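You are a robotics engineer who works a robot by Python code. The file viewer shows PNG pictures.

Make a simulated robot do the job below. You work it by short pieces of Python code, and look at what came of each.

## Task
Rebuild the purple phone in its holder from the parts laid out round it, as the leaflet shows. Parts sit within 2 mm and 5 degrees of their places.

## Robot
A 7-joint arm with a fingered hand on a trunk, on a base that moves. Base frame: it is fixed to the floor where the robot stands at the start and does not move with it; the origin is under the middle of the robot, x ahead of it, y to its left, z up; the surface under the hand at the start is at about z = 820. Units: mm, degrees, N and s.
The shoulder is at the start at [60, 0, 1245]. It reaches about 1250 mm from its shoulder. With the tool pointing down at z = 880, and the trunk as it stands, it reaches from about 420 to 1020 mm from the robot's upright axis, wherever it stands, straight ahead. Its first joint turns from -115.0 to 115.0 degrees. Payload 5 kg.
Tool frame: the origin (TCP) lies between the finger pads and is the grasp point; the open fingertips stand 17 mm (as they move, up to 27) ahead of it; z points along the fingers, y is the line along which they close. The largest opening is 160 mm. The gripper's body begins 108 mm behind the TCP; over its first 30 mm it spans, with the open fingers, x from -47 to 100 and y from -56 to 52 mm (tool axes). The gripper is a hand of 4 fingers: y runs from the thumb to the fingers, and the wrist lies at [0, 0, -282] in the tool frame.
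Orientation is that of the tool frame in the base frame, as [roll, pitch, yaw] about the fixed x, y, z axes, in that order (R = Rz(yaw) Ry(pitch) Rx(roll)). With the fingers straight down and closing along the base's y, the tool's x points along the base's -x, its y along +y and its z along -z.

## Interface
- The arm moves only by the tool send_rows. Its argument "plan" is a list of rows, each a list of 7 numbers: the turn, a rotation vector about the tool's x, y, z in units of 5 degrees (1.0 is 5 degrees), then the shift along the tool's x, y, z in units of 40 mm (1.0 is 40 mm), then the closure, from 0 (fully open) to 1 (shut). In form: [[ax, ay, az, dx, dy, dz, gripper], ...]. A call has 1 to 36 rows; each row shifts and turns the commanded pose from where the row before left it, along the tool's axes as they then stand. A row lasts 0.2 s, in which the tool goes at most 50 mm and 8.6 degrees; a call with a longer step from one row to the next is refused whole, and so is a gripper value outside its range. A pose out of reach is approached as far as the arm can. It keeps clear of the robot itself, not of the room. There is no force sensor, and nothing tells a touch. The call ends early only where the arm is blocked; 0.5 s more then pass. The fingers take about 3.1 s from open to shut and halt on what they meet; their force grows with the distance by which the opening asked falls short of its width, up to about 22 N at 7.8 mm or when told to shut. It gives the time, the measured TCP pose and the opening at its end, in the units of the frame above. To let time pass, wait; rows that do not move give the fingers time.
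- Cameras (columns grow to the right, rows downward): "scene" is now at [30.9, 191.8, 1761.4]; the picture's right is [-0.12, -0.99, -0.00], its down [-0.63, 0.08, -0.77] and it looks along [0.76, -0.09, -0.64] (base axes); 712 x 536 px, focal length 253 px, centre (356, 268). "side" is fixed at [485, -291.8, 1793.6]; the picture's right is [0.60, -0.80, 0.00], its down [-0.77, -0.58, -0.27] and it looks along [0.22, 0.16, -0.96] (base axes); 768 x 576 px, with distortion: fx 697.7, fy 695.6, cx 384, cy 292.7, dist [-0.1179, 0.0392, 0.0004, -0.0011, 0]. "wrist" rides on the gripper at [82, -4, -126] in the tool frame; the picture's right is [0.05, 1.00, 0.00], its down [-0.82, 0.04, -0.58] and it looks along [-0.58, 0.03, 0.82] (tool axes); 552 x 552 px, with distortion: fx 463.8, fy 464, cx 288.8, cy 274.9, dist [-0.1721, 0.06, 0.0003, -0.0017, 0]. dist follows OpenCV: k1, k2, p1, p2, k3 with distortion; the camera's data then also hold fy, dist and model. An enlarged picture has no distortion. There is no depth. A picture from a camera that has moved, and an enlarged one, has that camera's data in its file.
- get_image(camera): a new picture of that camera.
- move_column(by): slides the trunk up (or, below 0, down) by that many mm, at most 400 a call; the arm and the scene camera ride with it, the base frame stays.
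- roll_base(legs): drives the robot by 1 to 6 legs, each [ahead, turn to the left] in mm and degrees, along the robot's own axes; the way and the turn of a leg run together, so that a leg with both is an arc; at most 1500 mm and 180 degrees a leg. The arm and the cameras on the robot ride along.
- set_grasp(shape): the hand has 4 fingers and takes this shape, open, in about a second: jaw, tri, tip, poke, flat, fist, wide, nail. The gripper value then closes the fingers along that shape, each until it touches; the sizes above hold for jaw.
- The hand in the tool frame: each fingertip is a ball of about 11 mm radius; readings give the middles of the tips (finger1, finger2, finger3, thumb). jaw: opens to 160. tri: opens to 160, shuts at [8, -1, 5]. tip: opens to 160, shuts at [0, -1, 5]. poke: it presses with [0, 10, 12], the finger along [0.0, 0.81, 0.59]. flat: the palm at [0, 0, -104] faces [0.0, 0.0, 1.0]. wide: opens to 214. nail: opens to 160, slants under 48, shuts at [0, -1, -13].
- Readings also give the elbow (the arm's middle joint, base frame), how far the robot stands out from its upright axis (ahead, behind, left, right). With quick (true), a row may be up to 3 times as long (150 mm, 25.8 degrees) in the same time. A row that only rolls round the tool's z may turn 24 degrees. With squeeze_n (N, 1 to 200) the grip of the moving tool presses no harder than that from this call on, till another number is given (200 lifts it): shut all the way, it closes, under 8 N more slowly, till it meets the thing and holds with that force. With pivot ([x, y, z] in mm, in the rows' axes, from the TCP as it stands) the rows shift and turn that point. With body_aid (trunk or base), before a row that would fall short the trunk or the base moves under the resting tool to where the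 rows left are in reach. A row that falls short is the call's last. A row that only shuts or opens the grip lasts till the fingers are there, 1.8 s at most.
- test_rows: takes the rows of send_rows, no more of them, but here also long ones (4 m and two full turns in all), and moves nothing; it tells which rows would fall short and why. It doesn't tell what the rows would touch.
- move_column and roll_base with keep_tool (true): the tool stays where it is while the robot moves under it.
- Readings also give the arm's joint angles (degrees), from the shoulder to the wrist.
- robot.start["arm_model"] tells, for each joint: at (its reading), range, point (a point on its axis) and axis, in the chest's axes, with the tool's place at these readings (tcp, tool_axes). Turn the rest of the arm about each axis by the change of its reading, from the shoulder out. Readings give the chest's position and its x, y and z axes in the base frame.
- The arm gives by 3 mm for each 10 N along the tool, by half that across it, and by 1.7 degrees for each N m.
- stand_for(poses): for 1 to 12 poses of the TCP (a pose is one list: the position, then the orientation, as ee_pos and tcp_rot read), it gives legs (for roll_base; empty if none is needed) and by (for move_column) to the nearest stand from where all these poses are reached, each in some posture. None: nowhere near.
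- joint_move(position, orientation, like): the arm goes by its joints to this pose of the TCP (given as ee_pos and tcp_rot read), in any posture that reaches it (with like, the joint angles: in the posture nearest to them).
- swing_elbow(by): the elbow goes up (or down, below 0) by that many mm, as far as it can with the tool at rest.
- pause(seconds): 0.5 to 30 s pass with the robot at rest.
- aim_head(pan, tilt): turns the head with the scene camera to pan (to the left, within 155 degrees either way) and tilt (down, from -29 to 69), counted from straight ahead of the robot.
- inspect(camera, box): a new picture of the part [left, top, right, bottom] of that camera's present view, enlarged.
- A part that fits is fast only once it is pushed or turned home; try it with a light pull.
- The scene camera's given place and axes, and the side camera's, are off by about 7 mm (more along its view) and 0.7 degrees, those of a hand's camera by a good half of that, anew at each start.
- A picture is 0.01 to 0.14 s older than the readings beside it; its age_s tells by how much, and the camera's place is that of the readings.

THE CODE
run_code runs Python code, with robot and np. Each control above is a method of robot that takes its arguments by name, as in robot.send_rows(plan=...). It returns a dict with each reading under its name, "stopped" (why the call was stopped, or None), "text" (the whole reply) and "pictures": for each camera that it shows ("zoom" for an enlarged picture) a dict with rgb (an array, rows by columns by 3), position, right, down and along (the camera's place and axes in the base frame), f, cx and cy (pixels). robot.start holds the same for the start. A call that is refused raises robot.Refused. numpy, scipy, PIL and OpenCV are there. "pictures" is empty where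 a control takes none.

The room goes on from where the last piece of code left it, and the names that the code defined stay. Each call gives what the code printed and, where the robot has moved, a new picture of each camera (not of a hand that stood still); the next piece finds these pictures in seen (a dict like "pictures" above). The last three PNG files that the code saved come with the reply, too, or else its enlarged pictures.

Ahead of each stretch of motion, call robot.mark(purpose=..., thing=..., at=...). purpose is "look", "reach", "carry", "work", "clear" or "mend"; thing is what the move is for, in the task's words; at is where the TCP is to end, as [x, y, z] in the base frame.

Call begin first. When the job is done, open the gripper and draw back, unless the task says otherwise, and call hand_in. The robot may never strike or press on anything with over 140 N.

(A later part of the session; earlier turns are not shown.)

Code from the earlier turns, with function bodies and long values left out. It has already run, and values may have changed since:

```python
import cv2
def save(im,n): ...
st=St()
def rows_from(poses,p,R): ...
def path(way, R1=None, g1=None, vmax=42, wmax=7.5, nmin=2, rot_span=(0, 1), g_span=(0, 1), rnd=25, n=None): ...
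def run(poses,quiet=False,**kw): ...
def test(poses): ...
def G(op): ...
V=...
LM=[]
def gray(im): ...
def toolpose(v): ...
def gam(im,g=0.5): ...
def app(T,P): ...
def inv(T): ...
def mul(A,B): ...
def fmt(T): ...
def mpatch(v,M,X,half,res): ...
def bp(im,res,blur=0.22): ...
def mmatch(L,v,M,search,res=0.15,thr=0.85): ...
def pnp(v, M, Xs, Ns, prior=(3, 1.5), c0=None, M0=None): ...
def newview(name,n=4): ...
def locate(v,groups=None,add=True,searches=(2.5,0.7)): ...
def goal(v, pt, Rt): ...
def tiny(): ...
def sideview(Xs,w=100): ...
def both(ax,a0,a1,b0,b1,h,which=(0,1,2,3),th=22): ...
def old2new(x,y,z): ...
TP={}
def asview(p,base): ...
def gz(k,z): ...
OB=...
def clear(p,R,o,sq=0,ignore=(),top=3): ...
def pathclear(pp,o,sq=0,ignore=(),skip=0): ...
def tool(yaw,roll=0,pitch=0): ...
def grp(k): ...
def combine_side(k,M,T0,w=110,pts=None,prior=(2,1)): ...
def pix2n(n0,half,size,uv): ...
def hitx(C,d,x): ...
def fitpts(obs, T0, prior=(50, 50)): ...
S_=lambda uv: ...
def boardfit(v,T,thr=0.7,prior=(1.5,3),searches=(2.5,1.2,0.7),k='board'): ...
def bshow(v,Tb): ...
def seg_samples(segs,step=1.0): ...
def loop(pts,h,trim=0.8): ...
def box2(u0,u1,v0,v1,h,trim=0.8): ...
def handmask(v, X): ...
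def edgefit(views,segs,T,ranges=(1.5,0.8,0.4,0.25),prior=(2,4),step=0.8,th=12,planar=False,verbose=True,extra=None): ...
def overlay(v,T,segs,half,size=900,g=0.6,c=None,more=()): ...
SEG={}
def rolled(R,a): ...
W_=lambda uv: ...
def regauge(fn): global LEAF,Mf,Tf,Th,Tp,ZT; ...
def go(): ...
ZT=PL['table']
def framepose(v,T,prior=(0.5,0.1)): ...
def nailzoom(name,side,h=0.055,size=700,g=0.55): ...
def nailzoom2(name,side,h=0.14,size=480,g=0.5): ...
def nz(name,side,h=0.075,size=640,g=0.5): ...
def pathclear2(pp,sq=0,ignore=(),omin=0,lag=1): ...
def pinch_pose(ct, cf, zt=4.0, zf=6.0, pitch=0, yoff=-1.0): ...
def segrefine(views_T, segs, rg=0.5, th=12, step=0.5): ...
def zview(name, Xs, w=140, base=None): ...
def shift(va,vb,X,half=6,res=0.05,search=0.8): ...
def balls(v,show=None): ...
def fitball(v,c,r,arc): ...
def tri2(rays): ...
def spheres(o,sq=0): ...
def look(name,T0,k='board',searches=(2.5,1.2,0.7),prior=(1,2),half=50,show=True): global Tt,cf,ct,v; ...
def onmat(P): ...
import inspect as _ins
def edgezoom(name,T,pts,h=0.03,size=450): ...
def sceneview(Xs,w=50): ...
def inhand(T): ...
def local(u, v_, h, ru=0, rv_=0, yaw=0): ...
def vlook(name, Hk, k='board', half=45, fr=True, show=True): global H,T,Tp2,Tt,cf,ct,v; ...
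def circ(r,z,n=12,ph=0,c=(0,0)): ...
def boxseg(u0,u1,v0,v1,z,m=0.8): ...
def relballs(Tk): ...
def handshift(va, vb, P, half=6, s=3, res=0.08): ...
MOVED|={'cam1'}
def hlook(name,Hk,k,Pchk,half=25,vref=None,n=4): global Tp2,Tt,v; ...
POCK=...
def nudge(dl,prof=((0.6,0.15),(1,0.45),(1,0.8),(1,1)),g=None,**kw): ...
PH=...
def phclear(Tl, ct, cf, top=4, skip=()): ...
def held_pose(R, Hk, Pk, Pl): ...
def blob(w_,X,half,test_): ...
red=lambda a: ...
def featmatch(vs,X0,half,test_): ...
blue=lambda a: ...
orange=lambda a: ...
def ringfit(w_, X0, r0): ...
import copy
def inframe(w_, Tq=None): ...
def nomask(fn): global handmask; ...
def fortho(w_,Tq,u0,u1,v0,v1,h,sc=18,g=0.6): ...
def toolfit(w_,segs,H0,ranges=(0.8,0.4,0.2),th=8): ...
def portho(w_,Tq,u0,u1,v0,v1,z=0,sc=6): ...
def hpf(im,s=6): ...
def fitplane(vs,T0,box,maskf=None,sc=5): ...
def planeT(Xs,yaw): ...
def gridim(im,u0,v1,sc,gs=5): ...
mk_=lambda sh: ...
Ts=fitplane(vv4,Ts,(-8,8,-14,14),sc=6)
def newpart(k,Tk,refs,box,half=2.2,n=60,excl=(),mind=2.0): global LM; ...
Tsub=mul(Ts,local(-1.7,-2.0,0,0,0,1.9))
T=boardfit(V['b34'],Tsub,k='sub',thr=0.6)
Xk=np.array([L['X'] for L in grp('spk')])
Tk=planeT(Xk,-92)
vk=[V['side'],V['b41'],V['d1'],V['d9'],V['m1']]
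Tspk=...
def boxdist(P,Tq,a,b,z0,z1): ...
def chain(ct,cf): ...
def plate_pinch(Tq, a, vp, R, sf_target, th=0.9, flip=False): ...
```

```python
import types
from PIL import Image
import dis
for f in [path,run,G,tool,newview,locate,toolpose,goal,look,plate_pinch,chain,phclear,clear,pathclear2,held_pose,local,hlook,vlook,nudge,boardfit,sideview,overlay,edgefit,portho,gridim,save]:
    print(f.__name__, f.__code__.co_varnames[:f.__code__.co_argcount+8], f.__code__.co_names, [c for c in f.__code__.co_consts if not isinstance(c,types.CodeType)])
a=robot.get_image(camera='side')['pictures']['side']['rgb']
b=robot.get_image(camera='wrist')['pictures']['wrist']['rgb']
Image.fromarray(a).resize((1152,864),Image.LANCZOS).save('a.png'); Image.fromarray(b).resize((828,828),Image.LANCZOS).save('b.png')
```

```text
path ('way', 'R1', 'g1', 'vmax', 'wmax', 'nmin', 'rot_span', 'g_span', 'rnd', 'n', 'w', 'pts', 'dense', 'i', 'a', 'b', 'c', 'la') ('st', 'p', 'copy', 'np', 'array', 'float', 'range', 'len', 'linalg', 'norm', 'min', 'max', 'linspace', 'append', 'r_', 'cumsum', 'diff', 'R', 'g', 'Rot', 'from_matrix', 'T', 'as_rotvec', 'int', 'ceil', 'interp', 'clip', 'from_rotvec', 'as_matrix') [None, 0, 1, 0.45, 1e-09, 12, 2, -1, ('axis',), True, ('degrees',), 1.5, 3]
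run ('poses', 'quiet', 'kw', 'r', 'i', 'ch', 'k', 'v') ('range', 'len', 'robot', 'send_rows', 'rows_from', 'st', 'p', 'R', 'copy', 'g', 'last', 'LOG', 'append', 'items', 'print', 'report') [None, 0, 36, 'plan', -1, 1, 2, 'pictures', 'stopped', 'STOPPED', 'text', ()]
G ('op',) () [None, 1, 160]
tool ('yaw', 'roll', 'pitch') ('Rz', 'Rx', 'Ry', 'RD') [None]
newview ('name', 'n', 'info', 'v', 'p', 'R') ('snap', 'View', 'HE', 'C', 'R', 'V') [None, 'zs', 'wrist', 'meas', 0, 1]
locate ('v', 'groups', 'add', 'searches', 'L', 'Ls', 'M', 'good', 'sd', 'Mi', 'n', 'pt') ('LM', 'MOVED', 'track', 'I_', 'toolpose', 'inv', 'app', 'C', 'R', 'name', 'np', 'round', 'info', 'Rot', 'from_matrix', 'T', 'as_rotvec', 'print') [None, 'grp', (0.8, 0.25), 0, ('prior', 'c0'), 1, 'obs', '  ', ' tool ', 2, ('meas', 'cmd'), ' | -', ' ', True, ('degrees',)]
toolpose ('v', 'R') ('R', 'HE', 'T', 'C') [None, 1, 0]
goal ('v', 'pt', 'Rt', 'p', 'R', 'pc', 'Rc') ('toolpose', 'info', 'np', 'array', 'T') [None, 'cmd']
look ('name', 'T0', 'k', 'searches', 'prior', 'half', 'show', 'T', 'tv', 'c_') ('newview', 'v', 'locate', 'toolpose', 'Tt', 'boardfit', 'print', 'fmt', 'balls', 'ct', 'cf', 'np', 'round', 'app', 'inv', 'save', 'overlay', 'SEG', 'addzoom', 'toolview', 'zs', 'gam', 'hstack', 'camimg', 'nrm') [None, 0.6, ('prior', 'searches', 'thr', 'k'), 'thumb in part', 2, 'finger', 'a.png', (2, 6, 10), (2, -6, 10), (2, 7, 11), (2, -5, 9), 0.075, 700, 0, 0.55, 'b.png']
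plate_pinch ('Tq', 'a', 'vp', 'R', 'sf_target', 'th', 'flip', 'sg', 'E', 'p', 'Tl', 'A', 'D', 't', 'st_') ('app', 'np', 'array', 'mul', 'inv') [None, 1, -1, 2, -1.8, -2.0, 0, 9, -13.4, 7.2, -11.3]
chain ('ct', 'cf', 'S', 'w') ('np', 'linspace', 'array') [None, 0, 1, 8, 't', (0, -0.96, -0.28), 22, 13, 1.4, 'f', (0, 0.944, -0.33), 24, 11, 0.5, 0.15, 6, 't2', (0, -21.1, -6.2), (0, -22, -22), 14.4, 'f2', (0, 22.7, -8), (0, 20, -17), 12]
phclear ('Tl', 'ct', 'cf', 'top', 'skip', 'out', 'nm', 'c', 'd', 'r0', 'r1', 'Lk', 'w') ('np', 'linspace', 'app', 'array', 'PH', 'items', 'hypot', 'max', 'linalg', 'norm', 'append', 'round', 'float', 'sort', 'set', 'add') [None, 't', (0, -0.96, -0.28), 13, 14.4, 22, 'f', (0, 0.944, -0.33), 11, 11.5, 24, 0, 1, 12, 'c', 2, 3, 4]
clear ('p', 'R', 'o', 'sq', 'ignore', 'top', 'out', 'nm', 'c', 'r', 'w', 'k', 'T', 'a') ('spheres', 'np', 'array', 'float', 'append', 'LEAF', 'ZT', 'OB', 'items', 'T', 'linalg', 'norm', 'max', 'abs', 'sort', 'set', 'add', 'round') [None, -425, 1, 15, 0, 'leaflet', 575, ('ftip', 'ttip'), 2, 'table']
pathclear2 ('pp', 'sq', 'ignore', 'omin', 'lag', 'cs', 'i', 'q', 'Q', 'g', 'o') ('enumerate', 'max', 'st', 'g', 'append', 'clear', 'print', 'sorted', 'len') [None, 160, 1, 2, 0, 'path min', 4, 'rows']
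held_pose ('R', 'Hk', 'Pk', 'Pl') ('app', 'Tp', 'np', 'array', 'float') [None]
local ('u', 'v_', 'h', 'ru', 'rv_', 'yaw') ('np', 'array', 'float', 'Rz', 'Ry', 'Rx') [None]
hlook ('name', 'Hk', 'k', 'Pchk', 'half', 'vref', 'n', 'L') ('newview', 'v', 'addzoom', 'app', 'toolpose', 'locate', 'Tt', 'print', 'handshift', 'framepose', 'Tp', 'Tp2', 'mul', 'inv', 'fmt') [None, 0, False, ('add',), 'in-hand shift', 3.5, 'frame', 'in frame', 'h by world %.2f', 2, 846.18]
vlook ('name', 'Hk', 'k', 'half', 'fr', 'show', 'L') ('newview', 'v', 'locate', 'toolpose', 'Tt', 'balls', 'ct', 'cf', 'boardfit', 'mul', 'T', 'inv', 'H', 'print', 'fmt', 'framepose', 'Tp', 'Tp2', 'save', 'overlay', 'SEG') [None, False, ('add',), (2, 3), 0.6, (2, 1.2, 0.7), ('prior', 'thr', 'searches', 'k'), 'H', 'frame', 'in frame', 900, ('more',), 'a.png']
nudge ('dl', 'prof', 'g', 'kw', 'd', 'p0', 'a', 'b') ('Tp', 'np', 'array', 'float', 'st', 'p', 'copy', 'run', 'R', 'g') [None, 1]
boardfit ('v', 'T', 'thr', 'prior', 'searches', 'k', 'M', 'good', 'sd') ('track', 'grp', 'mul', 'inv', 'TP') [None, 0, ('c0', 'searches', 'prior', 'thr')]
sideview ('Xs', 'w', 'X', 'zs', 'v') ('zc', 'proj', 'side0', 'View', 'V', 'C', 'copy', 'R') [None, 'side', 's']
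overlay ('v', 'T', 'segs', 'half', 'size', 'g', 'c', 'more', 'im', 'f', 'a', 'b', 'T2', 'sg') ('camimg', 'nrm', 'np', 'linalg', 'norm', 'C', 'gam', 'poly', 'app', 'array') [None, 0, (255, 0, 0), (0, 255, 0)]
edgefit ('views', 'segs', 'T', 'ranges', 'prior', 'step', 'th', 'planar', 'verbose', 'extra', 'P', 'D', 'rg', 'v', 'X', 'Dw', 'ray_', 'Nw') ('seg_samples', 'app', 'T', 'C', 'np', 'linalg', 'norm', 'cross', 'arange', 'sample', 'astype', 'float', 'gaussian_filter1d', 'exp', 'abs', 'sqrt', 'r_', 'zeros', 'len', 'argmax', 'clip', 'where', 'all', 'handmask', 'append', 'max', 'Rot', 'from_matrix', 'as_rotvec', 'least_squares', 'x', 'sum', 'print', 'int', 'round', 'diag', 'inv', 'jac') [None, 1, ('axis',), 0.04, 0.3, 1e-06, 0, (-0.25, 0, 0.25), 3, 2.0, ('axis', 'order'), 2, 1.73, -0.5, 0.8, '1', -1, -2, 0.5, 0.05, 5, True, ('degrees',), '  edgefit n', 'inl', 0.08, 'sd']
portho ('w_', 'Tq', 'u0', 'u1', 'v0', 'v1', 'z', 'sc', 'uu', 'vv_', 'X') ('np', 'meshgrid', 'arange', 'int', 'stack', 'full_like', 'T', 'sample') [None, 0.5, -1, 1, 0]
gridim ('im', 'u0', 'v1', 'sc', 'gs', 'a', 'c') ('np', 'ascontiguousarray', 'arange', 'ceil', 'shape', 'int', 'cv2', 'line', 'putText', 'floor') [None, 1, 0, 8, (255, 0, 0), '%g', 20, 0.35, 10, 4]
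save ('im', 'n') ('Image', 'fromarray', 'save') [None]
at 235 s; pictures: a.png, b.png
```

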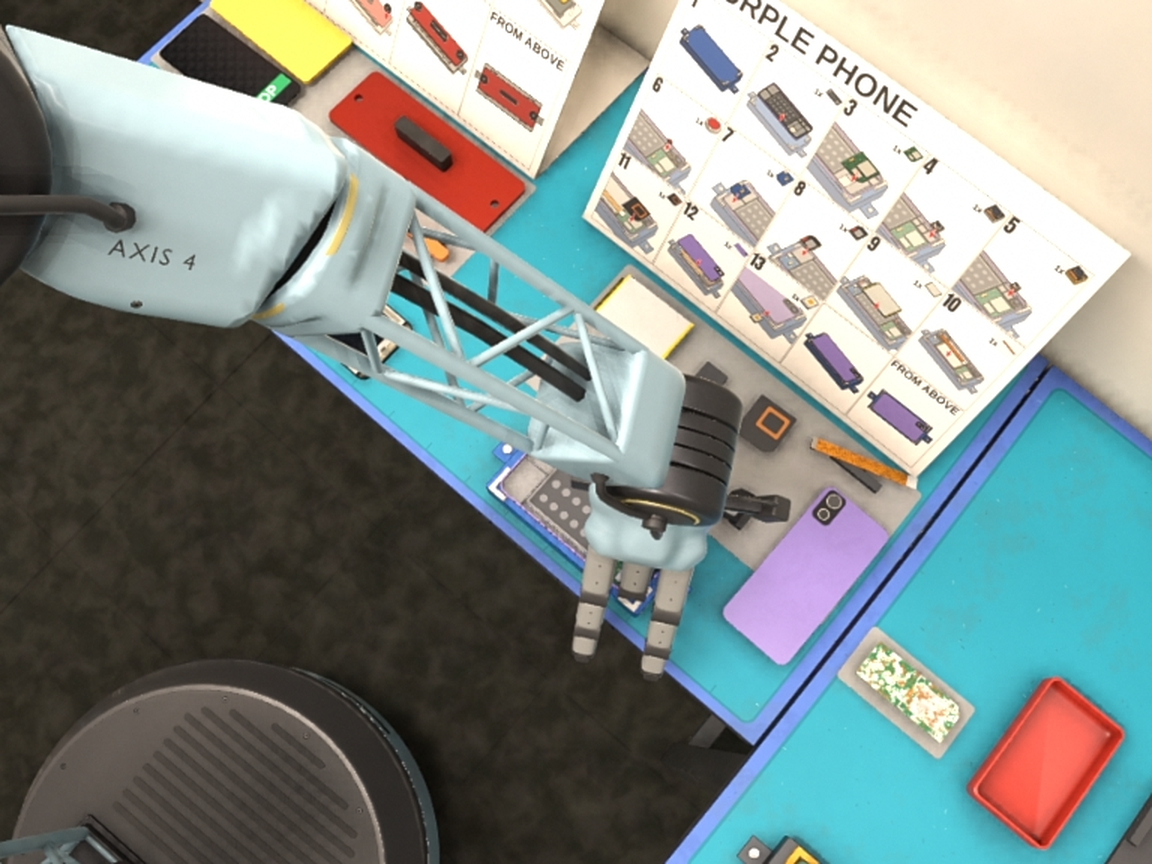

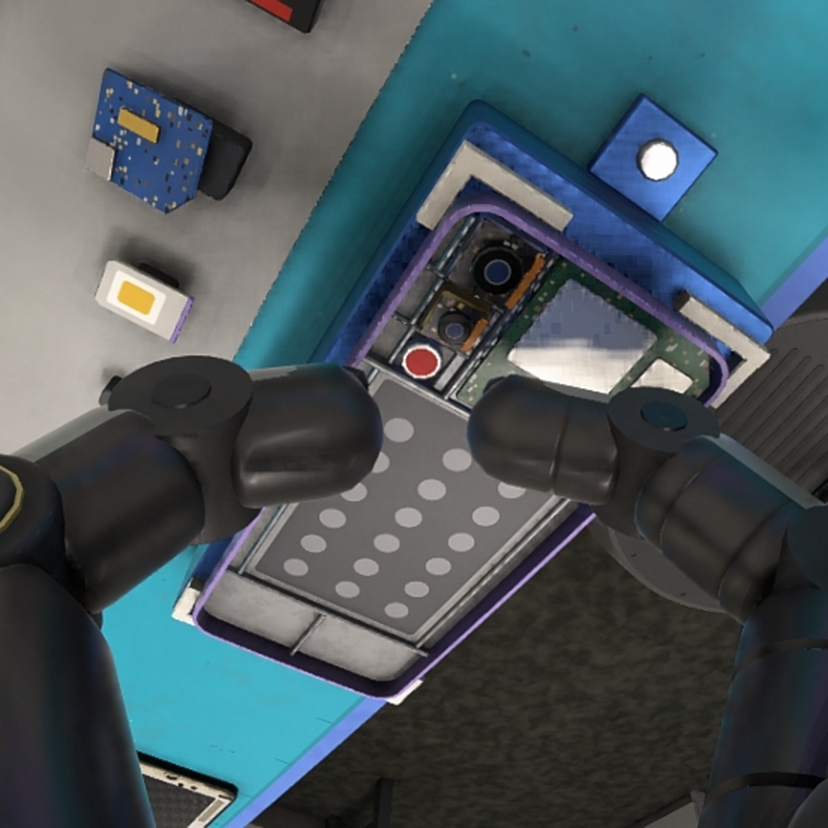

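```python
dis.dis(plate_pinch)
print(fmt(Tsub), fmt(Tspk))
for k,o in OB.items(): print(k, fmt(o[0]), o[1:])
print(SEG['sub'])
```

```text
11           RESUME                   0

  13           LOAD_FAST                6 (flip)
               TO_BOOL
               POP_JUMP_IF_FALSE        2 (to L1)
               LOAD_CONST               1 (1)
               JUMP_FORWARD             1 (to L2)
       L1:     LOAD_CONST               2 (-1)
       L2:     STORE_FAST               7 (sg)

  14           LOAD_GLOBAL              1 (app + NULL)
               LOAD_FAST_LOAD_FAST      7 (Tq, sg)
               LOAD_FAST                1 (a)
               BINARY_OP                5 (*)
               LOAD_FAST_LOAD_FAST     37 (vp, th)
               UNARY_NEGATIVE
               LOAD_CONST               3 (2)
               BINARY_OP               11 (/)
               BUILD_LIST               3
               CALL                     2
               STORE_FAST_LOAD_FAST   136 (E, E)
               LOAD_FAST                3 (R)
               LOAD_GLOBAL              2 (np)
               LOAD_ATTR                5 (array + NULL|self)
               LOAD_FAST_LOAD_FAST     65 (sf_target, a)
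               LOAD_CONST               4 (-1.8)
               BUILD_LIST               3
               CALL                     1
               BINARY_OP                4 (@)
               BINARY_OP               10 (-)
               STORE_FAST               9 (p)

  15           LOAD_GLOBAL              7 (mul + NULL)
               LOAD_GLOBAL              9 (inv + NULL)
               LOAD_FAST_LOAD_FAST    147 (p, R)
               BUILD_TUPLE              2
               CALL                     1
               LOAD_FAST                0 (Tq)
               CALL                     2
               STORE_FAST              10 (Tl)
               LOAD_GLOBAL              1 (app + NULL)
               LOAD_FAST_LOAD_FAST    167 (Tl, sg)
               UNARY_NEGATIVE
               LOAD_FAST                1 (a)
               BINARY_OP                5 (*)
               LOAD_FAST_LOAD_FAST     37 (vp, th)
               UNARY_NEGATIVE
               LOAD_CONST               3 (2)
               BINARY_OP               11 (/)
               BUILD_LIST               3
               CALL                     2
               STORE_FAST_LOAD_FAST   186 (A, Tl)
               LOAD_CONST               1 (1)
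               BINARY_SUBSCR
               LOAD_CONST               0 (None)
               LOAD_CONST               0 (None)
               BUILD_SLICE              2
               LOAD_CONST               1 (1)
               BUILD_TUPLE              2
               BINARY_SUBSCR
               STORE_FAST              12 (D)
               LOAD_CONST               5 (-2.0)
               LOAD_FAST               11 (A)
               LOAD_CONST               3 (2)
               BINARY_SUBSCR
               BINARY_OP               10 (-)
               LOAD_FAST               12 (D)
               LOAD_CONST               3 (2)
               BINARY_SUBSCR
               BINARY_OP               11 (/)
               STORE_FAST_LOAD_FAST   219 (t, A)
               LOAD_FAST_LOAD_FAST    205 (D, t)
               BINARY_OP                5 (*)
               BINARY_OP                0 (+)
               LOAD_CONST               6 (0)
               BINARY_SUBSCR
               STORE_FAST              14 (st_)

  16           LOAD_GLOBAL              2 (np)
               LOAD_ATTR                5 (array + NULL|self)
               LOAD_CONST               6 (0)
               LOAD_FAST                1 (a)
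               UNARY_NEGATIVE
               LOAD_CONST               7 (9)
               BINARY_OP               10 (-)
               LOAD_CONST               8 (-13.4)
               BUILD_LIST               3
               CALL                     1
               STORE_FAST              15 (ct_)
               LOAD_GLOBAL              2 (np)
               LOAD_ATTR                5 (array + NULL|self)
               LOAD_CONST               6 (0)
               LOAD_FAST                1 (a)
               LOAD_CONST               9 (7.2)
               BINARY_OP                0 (+)
               LOAD_CONST              10 (-11.3)
               BUILD_LIST               3
               CALL                     1
               STORE_FAST              16 (cf_)

  17           LOAD_FAST               15 (ct_)
               LOAD_FAST               16 (cf_)
               BUILD_TUPLE              2
               GET_ITER
               LOAD_FAST_AND_CLEAR     17 (c)
               SWAP                     2
       L3:     BUILD_LIST               0
               SWAP                     2
               GET_ITER
       L4:     FOR_ITER                27 (to L5)
               STORE_FAST              17 (c)
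               LOAD_GLOBAL              1 (app + NULL)
               LOAD_GLOBAL              9 (inv + NULL)
               LOAD_FAST               10 (Tl)
               CALL                     1
               LOAD_FAST               17 (c)
               CALL                     2
               LOAD_CONST               3 (2)
               BINARY_SUBSCR
               LIST_APPEND              2
               JUMP_BACKWARD           29 (to L4)
       L5:     END_FOR
               POP_TOP
       L6:     STORE_FAST              18 (dl)
               STORE_FAST              17 (c)

  18           LOAD_FAST_LOAD_FAST    158 (p, st_)
               LOAD_FAST_LOAD_FAST     45 (vp, t)
               BINARY_OP                0 (+)
               LOAD_FAST               18 (dl)
               LOAD_FAST               15 (ct_)
               LOAD_FAST               16 (cf_)
               BUILD_TUPLE              6
               RETURN_VALUE

  --   L7:     SWAP                     2
               POP_TOP

  17           SWAP                     2
               STORE_FAST              17 (c)
               RERAISE                  0
ExceptionTable:
  L3 to L6 -> L7 [2]
[ 743.22 -237.65  831.82] rpy [-27.24   5.25 -83.58] [ 735.05 -285.97  833.06] rpy [ -0.47 -35.57 -91.84]
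holder [ 643.35 -185.8   846.35] rpy [  0.     0.   -93.85] (91, 43.2, 25.9)
brk [ 643.35 -185.8   846.35] rpy [  0.     0.   -93.85] (87, 43, 30.6)
frame [ 643.35 -185.8   846.35] rpy [  0.     0.   -93.85] (82.4, 38.4, 35.3)
shield [ 816.25 -265.67  831.34] rpy [  0.    0.  -90.7] (21.5, 24, 11)
batt [ 829.75 -107.95  834.94] rpy [  0.    0.  -92.5] (44, 31, 14.6)
flex [ 843. -362.    0.] rpy [  0.   0. -76.] (55, 6, 14)
sim [ 732.55 -197.74  831.84] rpy [  0.    0.  -92.5] (8, 12.3, 11.7)
back [ 720.58 -376.91  831.04] rpy [ 0.   0.  -4.4] (82, 38, 11.7)
sub [ 744. -237.    0.] rpy [  0.   0. -90.] (15, 20, 17)
spk [ 736. -288.    0.] rpy [  0.   0. -90.] (16, 19, 20)
st1 [750. -75.   0.] rpy [  0.   0. -90.] (6, 6.5, 9.9)
st2 [ 739. -118.    0.] rpy [  0.   0. -90.] (4.5, 5, 9.9)
other [657. 150.   0.] rpy [  0.    0.  -93.8] (80, 40, 9)
stB [ 821.5 -196.5    0. ] rpy [  0.    0.  -93.9] (13, 14.6, 9.9)
st3 [ 733. -160.    0.] rpy [  0.   0. -94.] (3.3, 3.3, 9.9)
[(array([ 12.15, -16.75,  -0.1 ]), array([12.15, 16.75, -0.1 ])), (array([11.15, 17.75, -0.1 ]), array([-11.15,  17.75,  -0.1 ])), (array([-12.15,  16.7 ,  -0.1 ]), array([-12.15, -10.8 ,  -0.1 ])), (array([-11.6, -11.7,  -0.1]), array([ -5.9, -17.3,  -0.1])), (array([ -4.8 , -17.75,  -0.1 ]), array([ 11.1 , -17.75,  -0.1 ])), (array([ 2.7, -4.3,  1. ]), array([ 5.7, -4.3,  1. ])), (array([ 6.1, -3.9,  1. ]), array([6.1, 8.3, 1. ])), (array([5.7, 8.7, 1. ]), array([2.7, 8.7, 1. ])), (array([2.3, 8.3, 1. ]), array([ 2.3, -3.9,  1. ]))]
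at 235 s; pictures: none, as the robot has not moved
```

```python
dis.dis(boxdist)
ch=chain(np.array([0,-21,-13.4]),np.array([0,19,-11.3])); print(ch[:3], len(ch))
print(PH); print(POCK)
print(spheres(21))
```

```text
4           RESUME                   0

  5           LOAD_GLOBAL              1 (app + NULL)
              LOAD_GLOBAL              3 (inv + NULL)
              LOAD_FAST                1 (Tq)
              CALL                     1
              LOAD_FAST                0 (P)
              CALL                     2
              STORE_FAST               6 (q)
              LOAD_GLOBAL              4 (np)
              LOAD_ATTR                6 (linalg)
              LOAD_ATTR                9 (norm + NULL|self)
              LOAD_GLOBAL             11 (max + NULL)
              LOAD_GLOBAL             13 (abs + NULL)
              LOAD_FAST                6 (q)
              LOAD_CONST               1 (0)
              BINARY_SUBSCR
              CALL                     1
              LOAD_FAST                2 (a)
              BINARY_OP               10 (-)
              LOAD_CONST               1 (0)
              CALL                     2
              LOAD_GLOBAL             11 (max + NULL)
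              LOAD_GLOBAL             13 (abs + NULL)
              LOAD_FAST                6 (q)
              LOAD_CONST               2 (1)
              BINARY_SUBSCR
              CALL                     1
              LOAD_FAST                3 (b)
              BINARY_OP               10 (-)
              LOAD_CONST               1 (0)
              CALL                     2
              LOAD_GLOBAL             11 (max + NULL)
              LOAD_FAST                6 (q)
              LOAD_CONST               3 (2)
              BINARY_SUBSCR
              LOAD_FAST                5 (z1)
              BINARY_OP               10 (-)
              LOAD_FAST_LOAD_FAST     70 (z0, q)
              LOAD_CONST               3 (2)
              BINARY_SUBSCR
              BINARY_OP               10 (-)
              LOAD_CONST               1 (0)
              CALL                     3
              BUILD_LIST               3
              CALL                     1
              RETURN_VALUE
[('t', array([  0. , -21. , -13.4]), np.float64(13.0)), ('f', array([  0. ,  19. , -11.3]), np.float64(11.0)), ('t', array([  0.        , -24.01714286, -14.28      ]), np.float64(13.2))] 28
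{'rim+v': (-82, 82, 36.47, 37.85, 9.4), 'rim-v': (-82, 82, -37.85, -36.47, 9.4), 'rim+u': (80.45, 81.8, -38, 38, 9.4), 'rim-u': (-81.8, -80.45, -38, 38, 9.4), 'floor': (-81, 81, -37, 37, 2.6), 'xrib': (33.9, 36, -36.5, 36.5, 6.9), 'lrib': (36, 80.5, 13.5, 15.3, 6.2), 'board': (36.5, 80, -36, 13, 6.0), 'can': (52.5, 76.5, -16.5, 9.6, 7.0), 'can2': (54.5, 72.5, -31.5, -19.5, 7.0), 'conn': (39.4, 43.2, -22.7, -9.8, 7.0), 'cam1': (62.8, 78.4, 15.8, 31.4, 7.5), 'lens1': ('c', 70.6, 23.6, 5.4, 10.6), 'ribs': (36, 62, 15, 37, 4.85), 'xrib2': (-55.5, -53.5, -36.5, 36.5, 6.9), 'holder': (-91, 91, -43.2, 43.2, 0), 'brk': (72, 87, 28, 43, 4.7), 'cam2': (48.3, 60.1, 17.9, 29.7, 7.8), 'lens2': ('c', 54.2, 23.8, 3.9, 10.9), 'motor': ('c', 41.2, 23.9, 4.9, 6.1)}
{'cam1': [(array([62.2 , 15.25,  4.85]), array([79.1 , 15.25,  4.85])), (array([79.1 , 15.25,  4.85]), array([79.1 , 32.15,  4.85])), (array([79.1 , 32.15,  4.85]), array([62.2 , 32.15,  4.85])), (array([62.2 , 32.15,  4.85]), array([62.2 , 15.25,  4.85]))], 'cam2': [(array([48.1 , 17.2 ,  4.85]), array([60.9 , 17.2 ,  4.85])), (array([60.9 , 17.2 ,  4.85]), array([60.9 , 30.  ,  4.85])), (array([60.9 , 30.  ,  4.85]), array([48.1 , 30.  ,  4.85])), (array([48.1 , 30.  ,  4.85]), array([48.1 , 17.2 ,  4.85]))], 'motor': [(array([36.  , 18.15,  4.85]), array([46.8 , 18.15,  4.85])), (array([46.8 , 18.15,  4.85]), array([46.8 , 28.95,  4.85])), (array([46.8 , 28.95,  4.85]), array([36.  , 28.95,  4.85])), (array([36.  , 28.95,  4.85]), array([36.  , 18.15,  4.85]))]}
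[('ftip', array([  0. ,  21.2, -12. ]), 11.0), ('ttip', array([  0. , -23.2, -14. ]), 13.0), ('fk', array([  0.   ,  29.054, -15.135]), 11.264), ('tk', array([  0.   , -30.724, -15.98 ]), 13.462), ('fk', array([  0.   ,  36.908, -18.27 ]), 11.528), ('tk', array([  0.   , -38.248, -17.96 ]), 13.924), ('fk', array([  0. ,  45. , -21.5]), 11.8), ('tk', array([  0., -46., -20.]), 14.4), ('fm', [0, np.float64(54.5), -52], 13), ('tm', [0, np.float64(-60.5), -56], 17), ('spare', array([ 30. , 124.5, -15. ]), 11), ('spare', array([ 30.   , 110.875, -42.5  ]), 13), ('spare', array([ 30.  ,  92.25, -65.  ]), 13), ('spare', array([ 30.   ,  73.625, -87.5  ]), 13), ('spare', array([-30. , 124.5, -15. ]), 11), ('spare', array([-30.   , 110.875, -42.5  ]), 13), ('spare', array([-30.  ,  92.25, -65.  ]), 13), ('spare', array([-30.   ,  73.625, -87.5  ]), 13), ('body', [-47, -56, -108], 0), ('body', [-47, 52, -108], 0), ('body', [100, -22, -108], 0), ('body', [100, 18, -108], 0)]
at 235 s; pictures: none, as the robot has not moved
```

```python
def subcand(yaw,roll,pitch,vp,s,extra=2.0):
    R=tool(yaw,roll,pitch)
    p,st_,vt,dl,ct_,cf_=plate_pinch(Tsub,12.2,vp,R,s)
    Tq=(p,R)
    cto=ct_+[0,-extra,0]; cfo=cf_+[0,extra,0]
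    res={}
    for nm,c,r in chain(cto,cfo):
        P=app(Tq,c)
        d1=boxdist(P,Tspk,12.3,16.6,-3.8,0)-r
        d2=boxdist(P,OB['sim'][0],8,12.3,-12,0)-r
        res[nm+'spk']=min(res.get(nm+'spk',99),d1); res[nm+'sim']=min(res.get(nm+'sim',99),d2)
    sp=[app(Tq,np.array([sx,y,z])) for sx in (30,-30) for y,z in ((105,-1),(100,2))]
    Th_=OB['holder'][0]
    spm=[round(q[2]-11-ZT-1.4,1) for q in sp]
    sph=[round(boxdist(q,Th_,91,43.2,-26,0)-11,1) for q in sp]
    sps=[round(min(boxdist(q,(OB[k][0][0]*[1,1,0]+[0,0,ZT+9.9],OB[k][0][1]),OB[k][1],OB[k][2],-10,0) for k in('st1','st2','st3'))-11,1) for q in sp]
    rel=mul(inv(Tq),Tsub)
    return p,R,dict(p=np.round(p-[0,0,ZT],1),st=round(st_,1),vt=round(vt,1),dl=np.round(dl,1),spk=round(min(res['tspk'],res['t2spk']),1),sim=round(min(res['fsim'],res['f2sim']),1),spm=spm,sph=sph,sps=sps)
for yaw,roll,pitch,vp,s in [(5,4,8,-4,0),(5,3.5,8,-4,0),(5,3,8,-4,0),(5,4,8,-2,0),(5,4,8,0,0),(5,4,8,-4,1),(5,4,8,-4,-1),(5,4,12,-4,0),(5,4,5,-4,0),(5,4,15,-2,0),(5,2,8,-4,0),(5,2,12,-4,0)]:
    print(yaw,roll,pitch,vp,s,subcand(yaw,roll,pitch,vp,s)[2])
```

```text
5 4 8 -4 0 {'p': array([ 738.9, -238.2,   11.4]), 'st': np.float64(1.2), 'vt': np.float64(-5.9), 'dl': array([10.8,  8.5]), 'spk': np.float64(-0.5), 'sim': np.float64(5.0), 'spm': [np.float64(11.5), np.float64(8.2), np.float64(3.2), np.float64(-0.1)], 'sph': [np.float64(-0.6), np.float64(-0.3), np.float64(58.0), np.float64(58.4)], 'sps': [np.float64(27.2), np.float64(23.8), np.float64(7.6), np.float64(9.6)]}
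5 3.5 8 -4 0 {'p': array([ 738.9, -238.2,   11.5]), 'st': np.float64(1.7), 'vt': np.float64(-6.6), 'dl': array([11. ,  8.4]), 'spk': np.float64(0.0), 'sim': np.float64(4.8), 'spm': [np.float64(10.7), np.float64(7.4), np.float64(2.4), np.float64(-0.9)], 'sph': [np.float64(-0.6), np.float64(-0.3), np.float64(58.0), np.float64(58.4)], 'sps': [np.float64(27.0), np.float64(23.6), np.float64(7.3), np.float64(9.5)]}
5 3 8 -4 0 {'p': array([ 738.9, -238.2,   11.6]), 'st': np.float64(2.3), 'vt': np.float64(-7.2), 'dl': array([11.3,  8.3]), 'spk': np.float64(0.5), 'sim': np.float64(4.6), 'spm': [np.float64(9.9), np.float64(6.7), np.float64(1.6), np.float64(-1.7)], 'sph': [np.float64(-0.6), np.float64(-0.3), np.float64(58.0), np.float64(58.4)], 'sps': [np.float64(26.7), np.float64(23.4), np.float64(7.1), np.float64(9.5)]}
5 4 8 -2 0 {'p': array([ 740.7, -237.9,   10.5]), 'st': np.float64(1.2), 'vt': np.float64(-3.9), 'dl': array([10.8,  8.5]), 'spk': np.float64(-1.0), 'sim': np.float64(4.0), 'spm': [np.float64(10.6), np.float64(7.3), np.float64(2.3), np.float64(-1.0)], 'sph': [np.float64(1.1), np.float64(1.5), np.float64(59.8), np.float64(60.1)], 'sps': [np.float64(25.7), np.float64(22.2), np.float64(8.7), np.float64(10.7)]}
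5 4 8 0 0 {'p': array([ 742.5, -237.6,    9.6]), 'st': np.float64(1.2), 'vt': np.float64(-1.9), 'dl': array([10.8,  8.5]), 'spk': np.float64(-1.5), 'sim': np.float64(3.0), 'spm': [np.float64(9.7), np.float64(6.4), np.float64(1.4), np.float64(-2.0)], 'sph': [np.float64(2.9), np.float64(3.2), np.float64(61.5), np.float64(61.8)], 'sps': [np.float64(24.2), np.float64(20.6), np.float64(10.0), np.float64(11.9)]}
5 4 8 -4 1 {'p': array([ 739.9, -238.1,   11.3]), 'st': np.float64(2.2), 'vt': np.float64(-5.9), 'dl': array([11.1,  8.8]), 'spk': np.float64(-0.5), 'sim': np.float64(4.8), 'spm': [np.float64(11.4), np.float64(8.1), np.float64(3.0), np.float64(-0.3)], 'sph': [np.float64(0.4), np.float64(0.7), np.float64(59.0), np.float64(59.3)], 'sps': [np.float64(26.4), np.float64(23.0), np.float64(8.3), np.float64(10.3)]}
5 4 8 -4 -1 {'p': array([ 738. , -238.2,   11.6]), 'st': np.float64(0.2), 'vt': np.float64(-5.9), 'dl': array([10.4,  8.1]), 'spk': np.float64(-0.4), 'sim': np.float64(5.1), 'spm': [np.float64(11.7), np.float64(8.3), np.float64(3.3), np.float64(0.0)], 'sph': [np.float64(-1.6), np.float64(-1.2), np.float64(57.1), np.float64(57.4)], 'sps': [np.float64(28.0), np.float64(24.6), np.float64(6.9), np.float64(8.9)]}
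5 4 12 -4 0 {'p': array([ 738.8, -238.2,   11.5]), 'st': np.float64(1.5), 'vt': np.float64(-6.3), 'dl': array([11. ,  8.7]), 'spk': np.float64(-0.5), 'sim': np.float64(4.8), 'spm': [np.float64(13.6), np.float64(10.3), np.float64(1.1), np.float64(-2.1)], 'sph': [np.float64(-0.3), np.float64(-0.1), np.float64(57.6), np.float64(57.7)], 'sps': [np.float64(27.7), np.float64(24.3), np.float64(6.6), np.float64(8.9)]}
5 4 5 -4 0 {'p': array([ 739. , -238.1,   11.4]), 'st': np.float64(1.0), 'vt': np.float64(-5.8), 'dl': array([10.5,  8.3]), 'spk': np.float64(-0.4), 'sim': np.float64(5.1), 'spm': [np.float64(10.0), np.float64(6.6), np.float64(4.7), np.float64(1.4)], 'sph': [np.float64(-0.7), np.float64(-0.3), np.float64(58.3), np.float64(58.7)], 'sps': [np.float64(26.8), np.float64(23.4), np.float64(8.3), np.float64(10.1)]}
5 4 15 -2 0 {'p': array([ 740.5, -237.9,   10.6]), 'st': np.float64(1.8), 'vt': np.float64(-4.6), 'dl': array([11.2,  8.8]), 'spk': np.float64(-1.2), 'sim': np.float64(3.6), 'spm': [np.float64(14.2), np.float64(11.0), np.float64(-1.3), np.float64(-4.5)], 'sph': [np.float64(1.8), np.float64(1.8), np.float64(58.9), np.float64(58.9)], 'sps': [np.float64(26.5), np.float64(23.1), np.float64(7.3), np.float64(9.6)]}
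5 2 8 -4 0 {'p': array([ 738.9, -238.2,   11.9]), 'st': np.float64(3.5), 'vt': np.float64(-8.5), 'dl': array([11.8,  8.2]), 'spk': np.float64(1.5), 'sim': np.float64(4.3), 'spm': [np.float64(8.3), np.float64(5.1), np.float64(-0.1), np.float64(-3.2)], 'sph': [np.float64(-0.6), np.float64(-0.3), np.float64(58.0), np.float64(58.4)], 'sps': [np.float64(26.3), np.float64(23.1), np.float64(6.9), np.float64(9.5)]}
5 2 12 -4 0 {'p': array([ 738.8, -238.2,   11.9]), 'st': np.float64(4.4), 'vt': np.float64(-9.4), 'dl': array([12. ,  8.4]), 'spk': np.float64(1.4), 'sim': np.float64(4.2), 'spm': [np.float64(10.4), np.float64(7.2), np.float64(-2.1), np.float64(-5.2)], 'sph': [np.float64(-0.3), np.float64(-0.2), np.float64(57.6), np.float64(57.7)], 'sps': [np.float64(26.7), np.float64(23.5), np.float64(6.3), np.float64(9.0)]}
at 235 s; pictures: none, as the robot has not moved
```

```python
def ease(t): return t*t*(3-2*t)
def turnpath(way,a0,a1,g1,n,g_span=(0,1),rot_span=(0,1),rnd=25):
    # a0,a1=(yaw,roll,pitch); yaw is interpolated as a number (any way round)
    pp=path(way,st.R,g1,n=n,g_span=g_span,rnd=rnd); out=[]
    a0=np.array(a0,float);a1=np.array(a1,float)
    N=len(pp)
    # trapezoid profile for the turn
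    tt=(np.arange(1,N+1)/N-rot_span[0])/(rot_span[1]-rot_span[0]); tt=np.clip(tt,0,1)
    k=0.12
    f=np.where(tt<k,tt**2/(2*k),np.where(tt>1-k,(1-k)-(1-tt)**2/(2*k),tt-k/2))/(1-k)
    for (q,_,g),s in zip(pp,f):
        a=a0+(a1-a0)*s; out.append((q,tool(*a),g))
    return out
Asub=(4.2,4,7.5)
pS,RS,inf=subcand(*Asub,-4,0.6); print(inf)
hov=pS+[0,0,13]
pp=turnpath([[668,-231,884],[722,-236,884],hov+[0,0,14],hov],(-245,-2,0),Asub,G(21),n=36,g_span=(0.1,0.4),rot_span=(0,0.97))
print(len(pp), np.round(pp[0][0],1), np.round(pp[-1][0],1))
rows=np.array(rows_from(pp,st.p,st.R)); print('max turn',np.linalg.norm(rows[:,:3],axis=1).max()*5,'max step',np.linalg.norm(rows[:,3:6],axis=1).max()*40)
pathclear2(pp,ignore=('sub',))
print(test(pp))
```

```text
{'p': array([ 739.4, -238.1,   11.4]), 'st': np.float64(1.3), 'vt': np.float64(-5.8), 'dl': array([10.7,  8.7]), 'spk': np.float64(-0.5), 'sim': np.float64(4.9), 'spm': [np.float64(11.2), np.float64(7.9), np.float64(3.4), np.float64(0.0)], 'sph': [np.float64(1.2), np.float64(1.5), np.float64(60.0), np.float64(60.3)], 'sps': [np.float64(26.0), np.float64(22.5), np.float64(9.4), np.float64(11.2)]}
36 [ 663.6 -230.7  867.8] [ 739.4 -238.1  844.6]
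max turn 8.129698372287136 max step 4.556253664274934
path min [((4.7, 'tk', 'spk'), 35), ((5.0, 'tk', 'spk'), 34), ((5.7, 'tk', 'spk'), 33), ((6.9, 'tk', 'spk'), 32)] rows 36
every row is in reach
fingertips at the last pose, as now bent (base frame): [[703.0, -117.0, 873.0], [739.0, -221.0, 858.0], [762.0, -115.0, 862.0], [743.0, -260.0, 858.0]]
{'stopped': None, 'text': 'every row is in reach\nfingertips at the last pose, as now bent (base frame): [[703.0, -117.0, 873.0], [739.0, -221.0, 858.0], [762.0, -115.0, 862.0], [743.0, -260.0, 858.0]]', 'every row is in reach': '', 'fingertips at the last pose, as now bent (base frame)': [[703.0, -117.0, 873.0], [739.0, -221.0, 858.0], [762.0, -115.0, 862.0], [743.0, -260.0, 858.0]], 'pictures': {}}
at 235 s; pictures: scene, wrist, side
```

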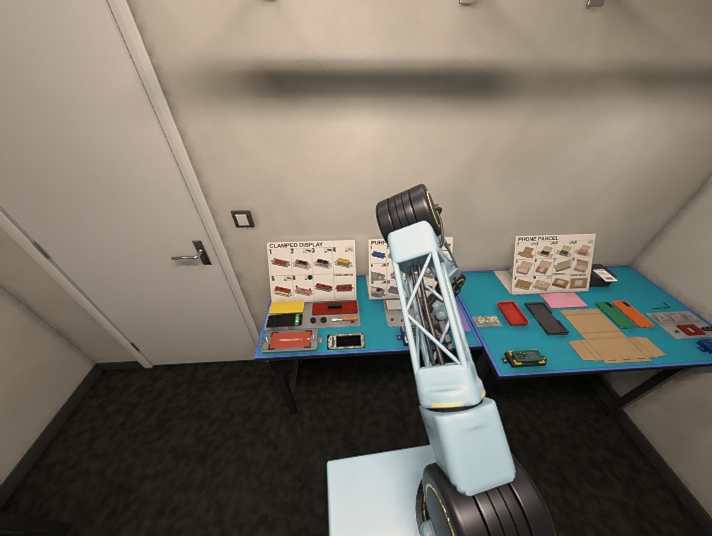

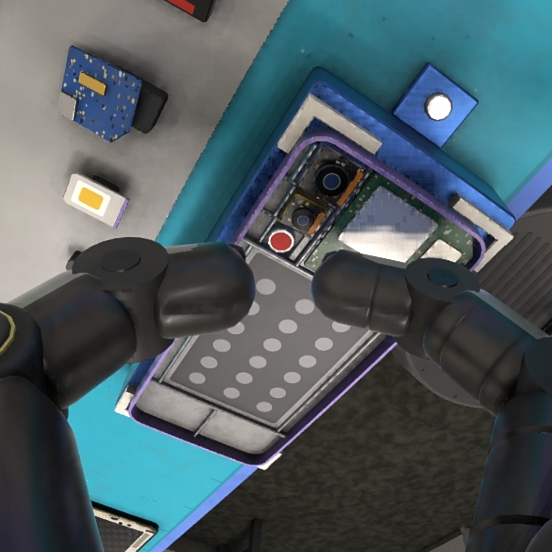

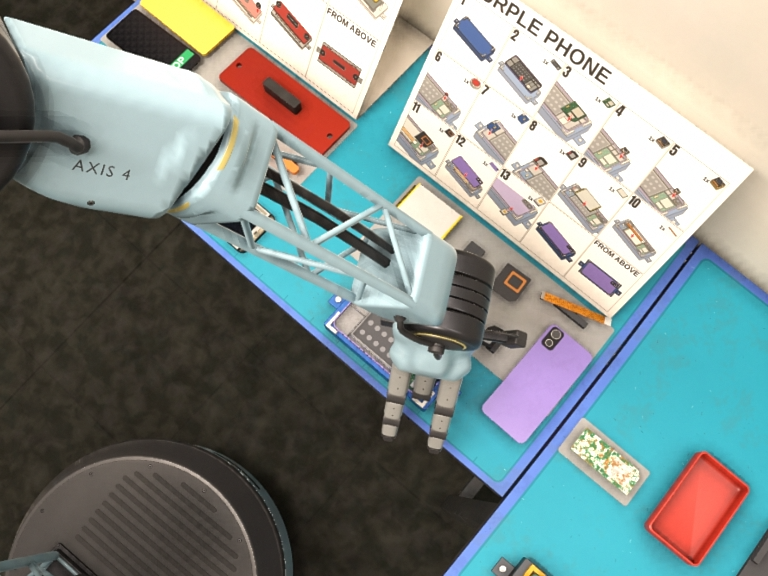

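```python
robot.mark(purpose='reach',thing='blue sub-board',at=[float(x) for x in np.round(pS,1)])
r=run(pp,quiet=True)
print(st.last['ee_pos'],st.last['tcp_rot'],st.last['opening'],st.last['fingertips'],st.last['joint angles'])
Ts1=look('s1',Tsub,k='sub',half=35)
```

```text
[738.6, -237.0, 846.1] [176.0, -7.7, -175.2] 20.4 [[29.5, 125.4, -15.0], [0.2, 20.8, -12.0], [-30.2, 122.5, -13.3], [0.8, -23.2, -13.8]] [29.9, 60.0, 15.9, 84.3, -18.4, 47.0, -101.4]
  n=32 good=23 med=0.059 sd [0.02 0.02 0.03 0.04 0.02 0.01]
  s1 tool [ 738.45 -237.85  846.39] | -meas [-0.15 -0.85  0.29] [-0.03 -0.14 -0.07] | -cmd [-0.93  0.26  1.75] [-0.08  0.08  0.01]
  n=36 good=36 med=0.023 sd [0.09 0.02 0.19 0.11 0.08 0.05]
sub [ 743.02 -237.7   832.14] rpy [-27.44   5.21 -83.6 ]
  thumb [  0.   -23.32 -13.82] read [  0.8 -23.2 -13.8] finger [  0.    21.33 -11.68] read [  0.2  20.8 -12. ]
thumb in part [ 21.4  -16.33  23.51] finger [-23.16 -13.62  21.4 ]
at 243 s; pictures: scene, wrist, side, a.png, b.png
```

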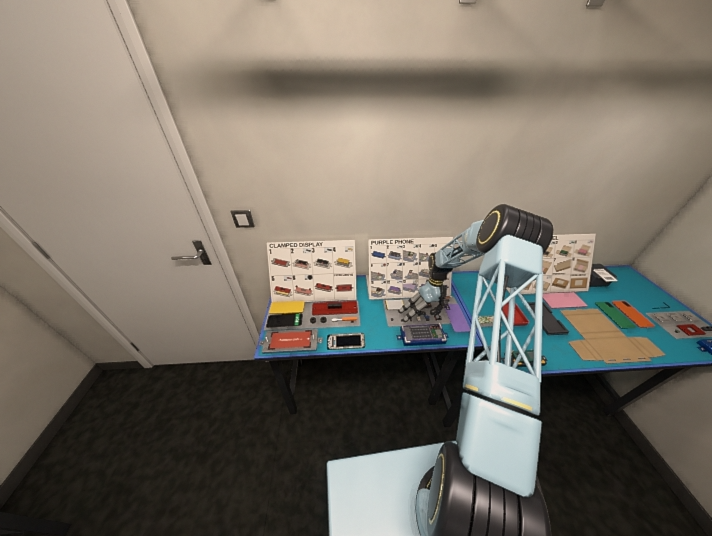

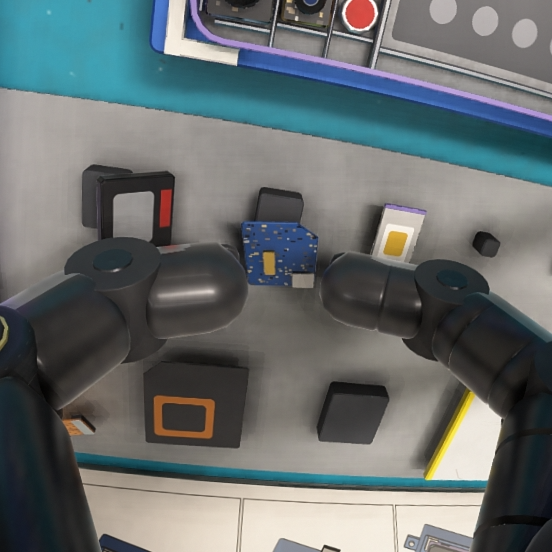

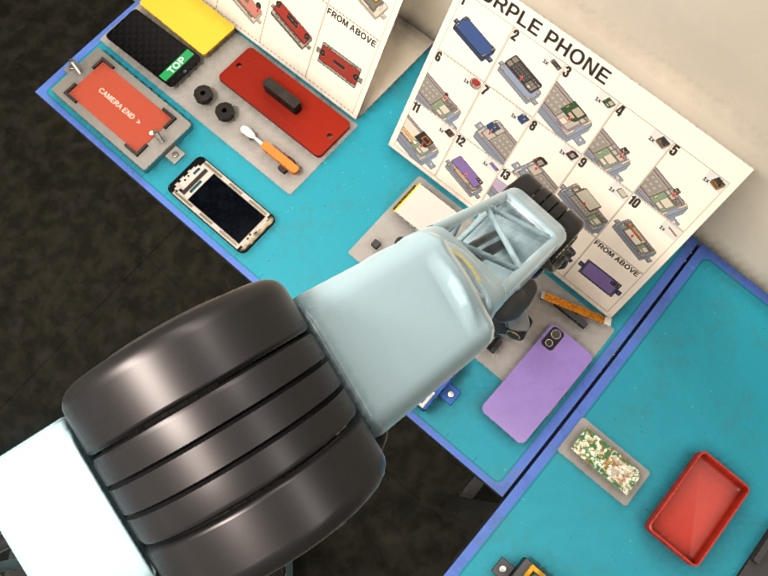

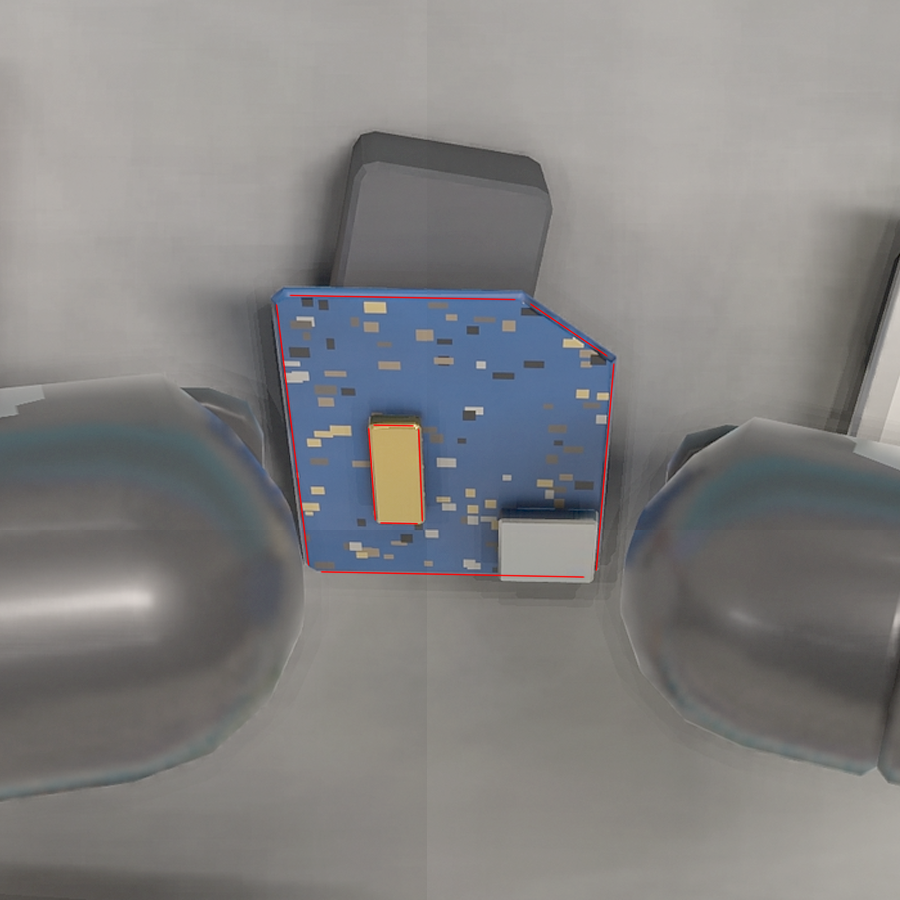

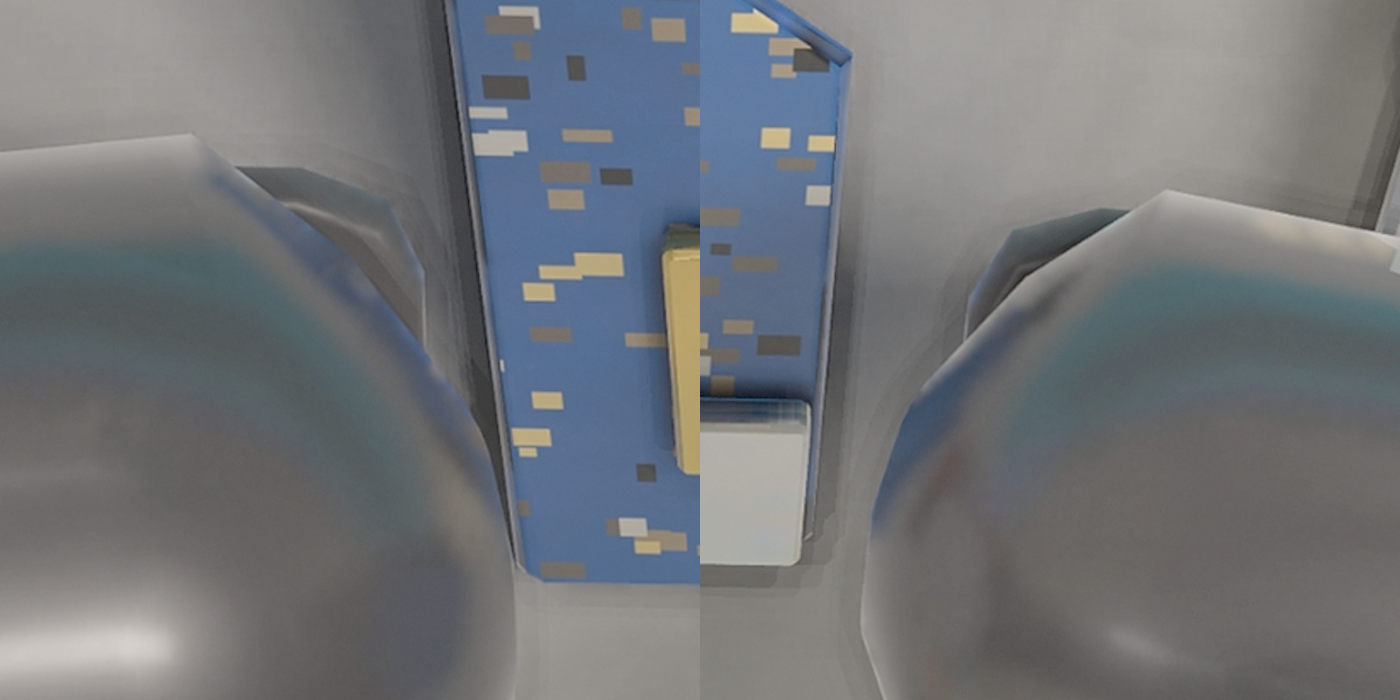

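```python
Tsub=Ts1
Asub=(4.2,3.6,7.5)
pS,RS,inf=subcand(*Asub,-4.2,0.6); print(inf)
pc,Rc=goal(V['s1'],pS,RS); print(np.round(pc,2))
pp=path([pc+[0,0,3],pc],Rc,st.g,n=6)
r=run(pp,quiet=True)
print(st.last['ee_pos'],st.last['tcp_rot'],st.last['opening'],st.last['fingertips'])
Ts2=look('s2',Tsub,k='sub',half=35)
print('err',np.round(toolpose(V['s2'])[0]-pS,2))
```

```text
{'p': array([ 739. , -238.2,   11.9]), 'st': np.float64(1.7), 'vt': np.float64(-6.4), 'dl': array([10.9,  8.6]), 'spk': np.float64(0.1), 'sim': np.float64(5.2), 'spm': [np.float64(10.9), np.float64(7.7), np.float64(3.1), np.float64(-0.2)], 'sph': [np.float64(0.8), np.float64(1.1), np.float64(59.6), np.float64(59.9)], 'sps': [np.float64(26.2), np.float64(22.7), np.float64(9.1), np.float64(11.0)]}
[ 739.94 -238.46  830.4 ]
[739.7, -238.5, 830.8] [176.0, -7.7, -175.2] 20.4 [[29.5, 125.4, -15.0], [0.2, 20.8, -12.0], [-30.2, 122.5, -13.3], [0.8, -23.2, -13.8]]
  n=28 good=19 med=0.067 sd [0.02 0.02 0.03 0.03 0.02 0.01]
  s2 tool [ 739.62 -237.81  831.27] | -meas [-0.08  0.69  0.47] [ 0.05 -0.12 -0.09] | -cmd [-0.32  0.66  0.87] [0.32 0.2  0.  ]
  n=36 good=36 med=0.033 sd [0.09 0.02 0.17 0.1  0.08 0.05]
sub [ 743.17 -237.69  831.77] rpy [-27.31   5.28 -83.53]
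  thumb [  0.   -23.34 -13.94] read [  0.8 -23.2 -13.8] finger [  0.    21.22 -11.31] read [  0.2  20.8 -12. ]
thumb in part [22.84 -8.71 11.05] finger [-21.63  -5.79   8.52]
err [ 0.61  0.39 -0.87]
at 244 s; pictures: scene, wrist, side, a.png, b.png
```

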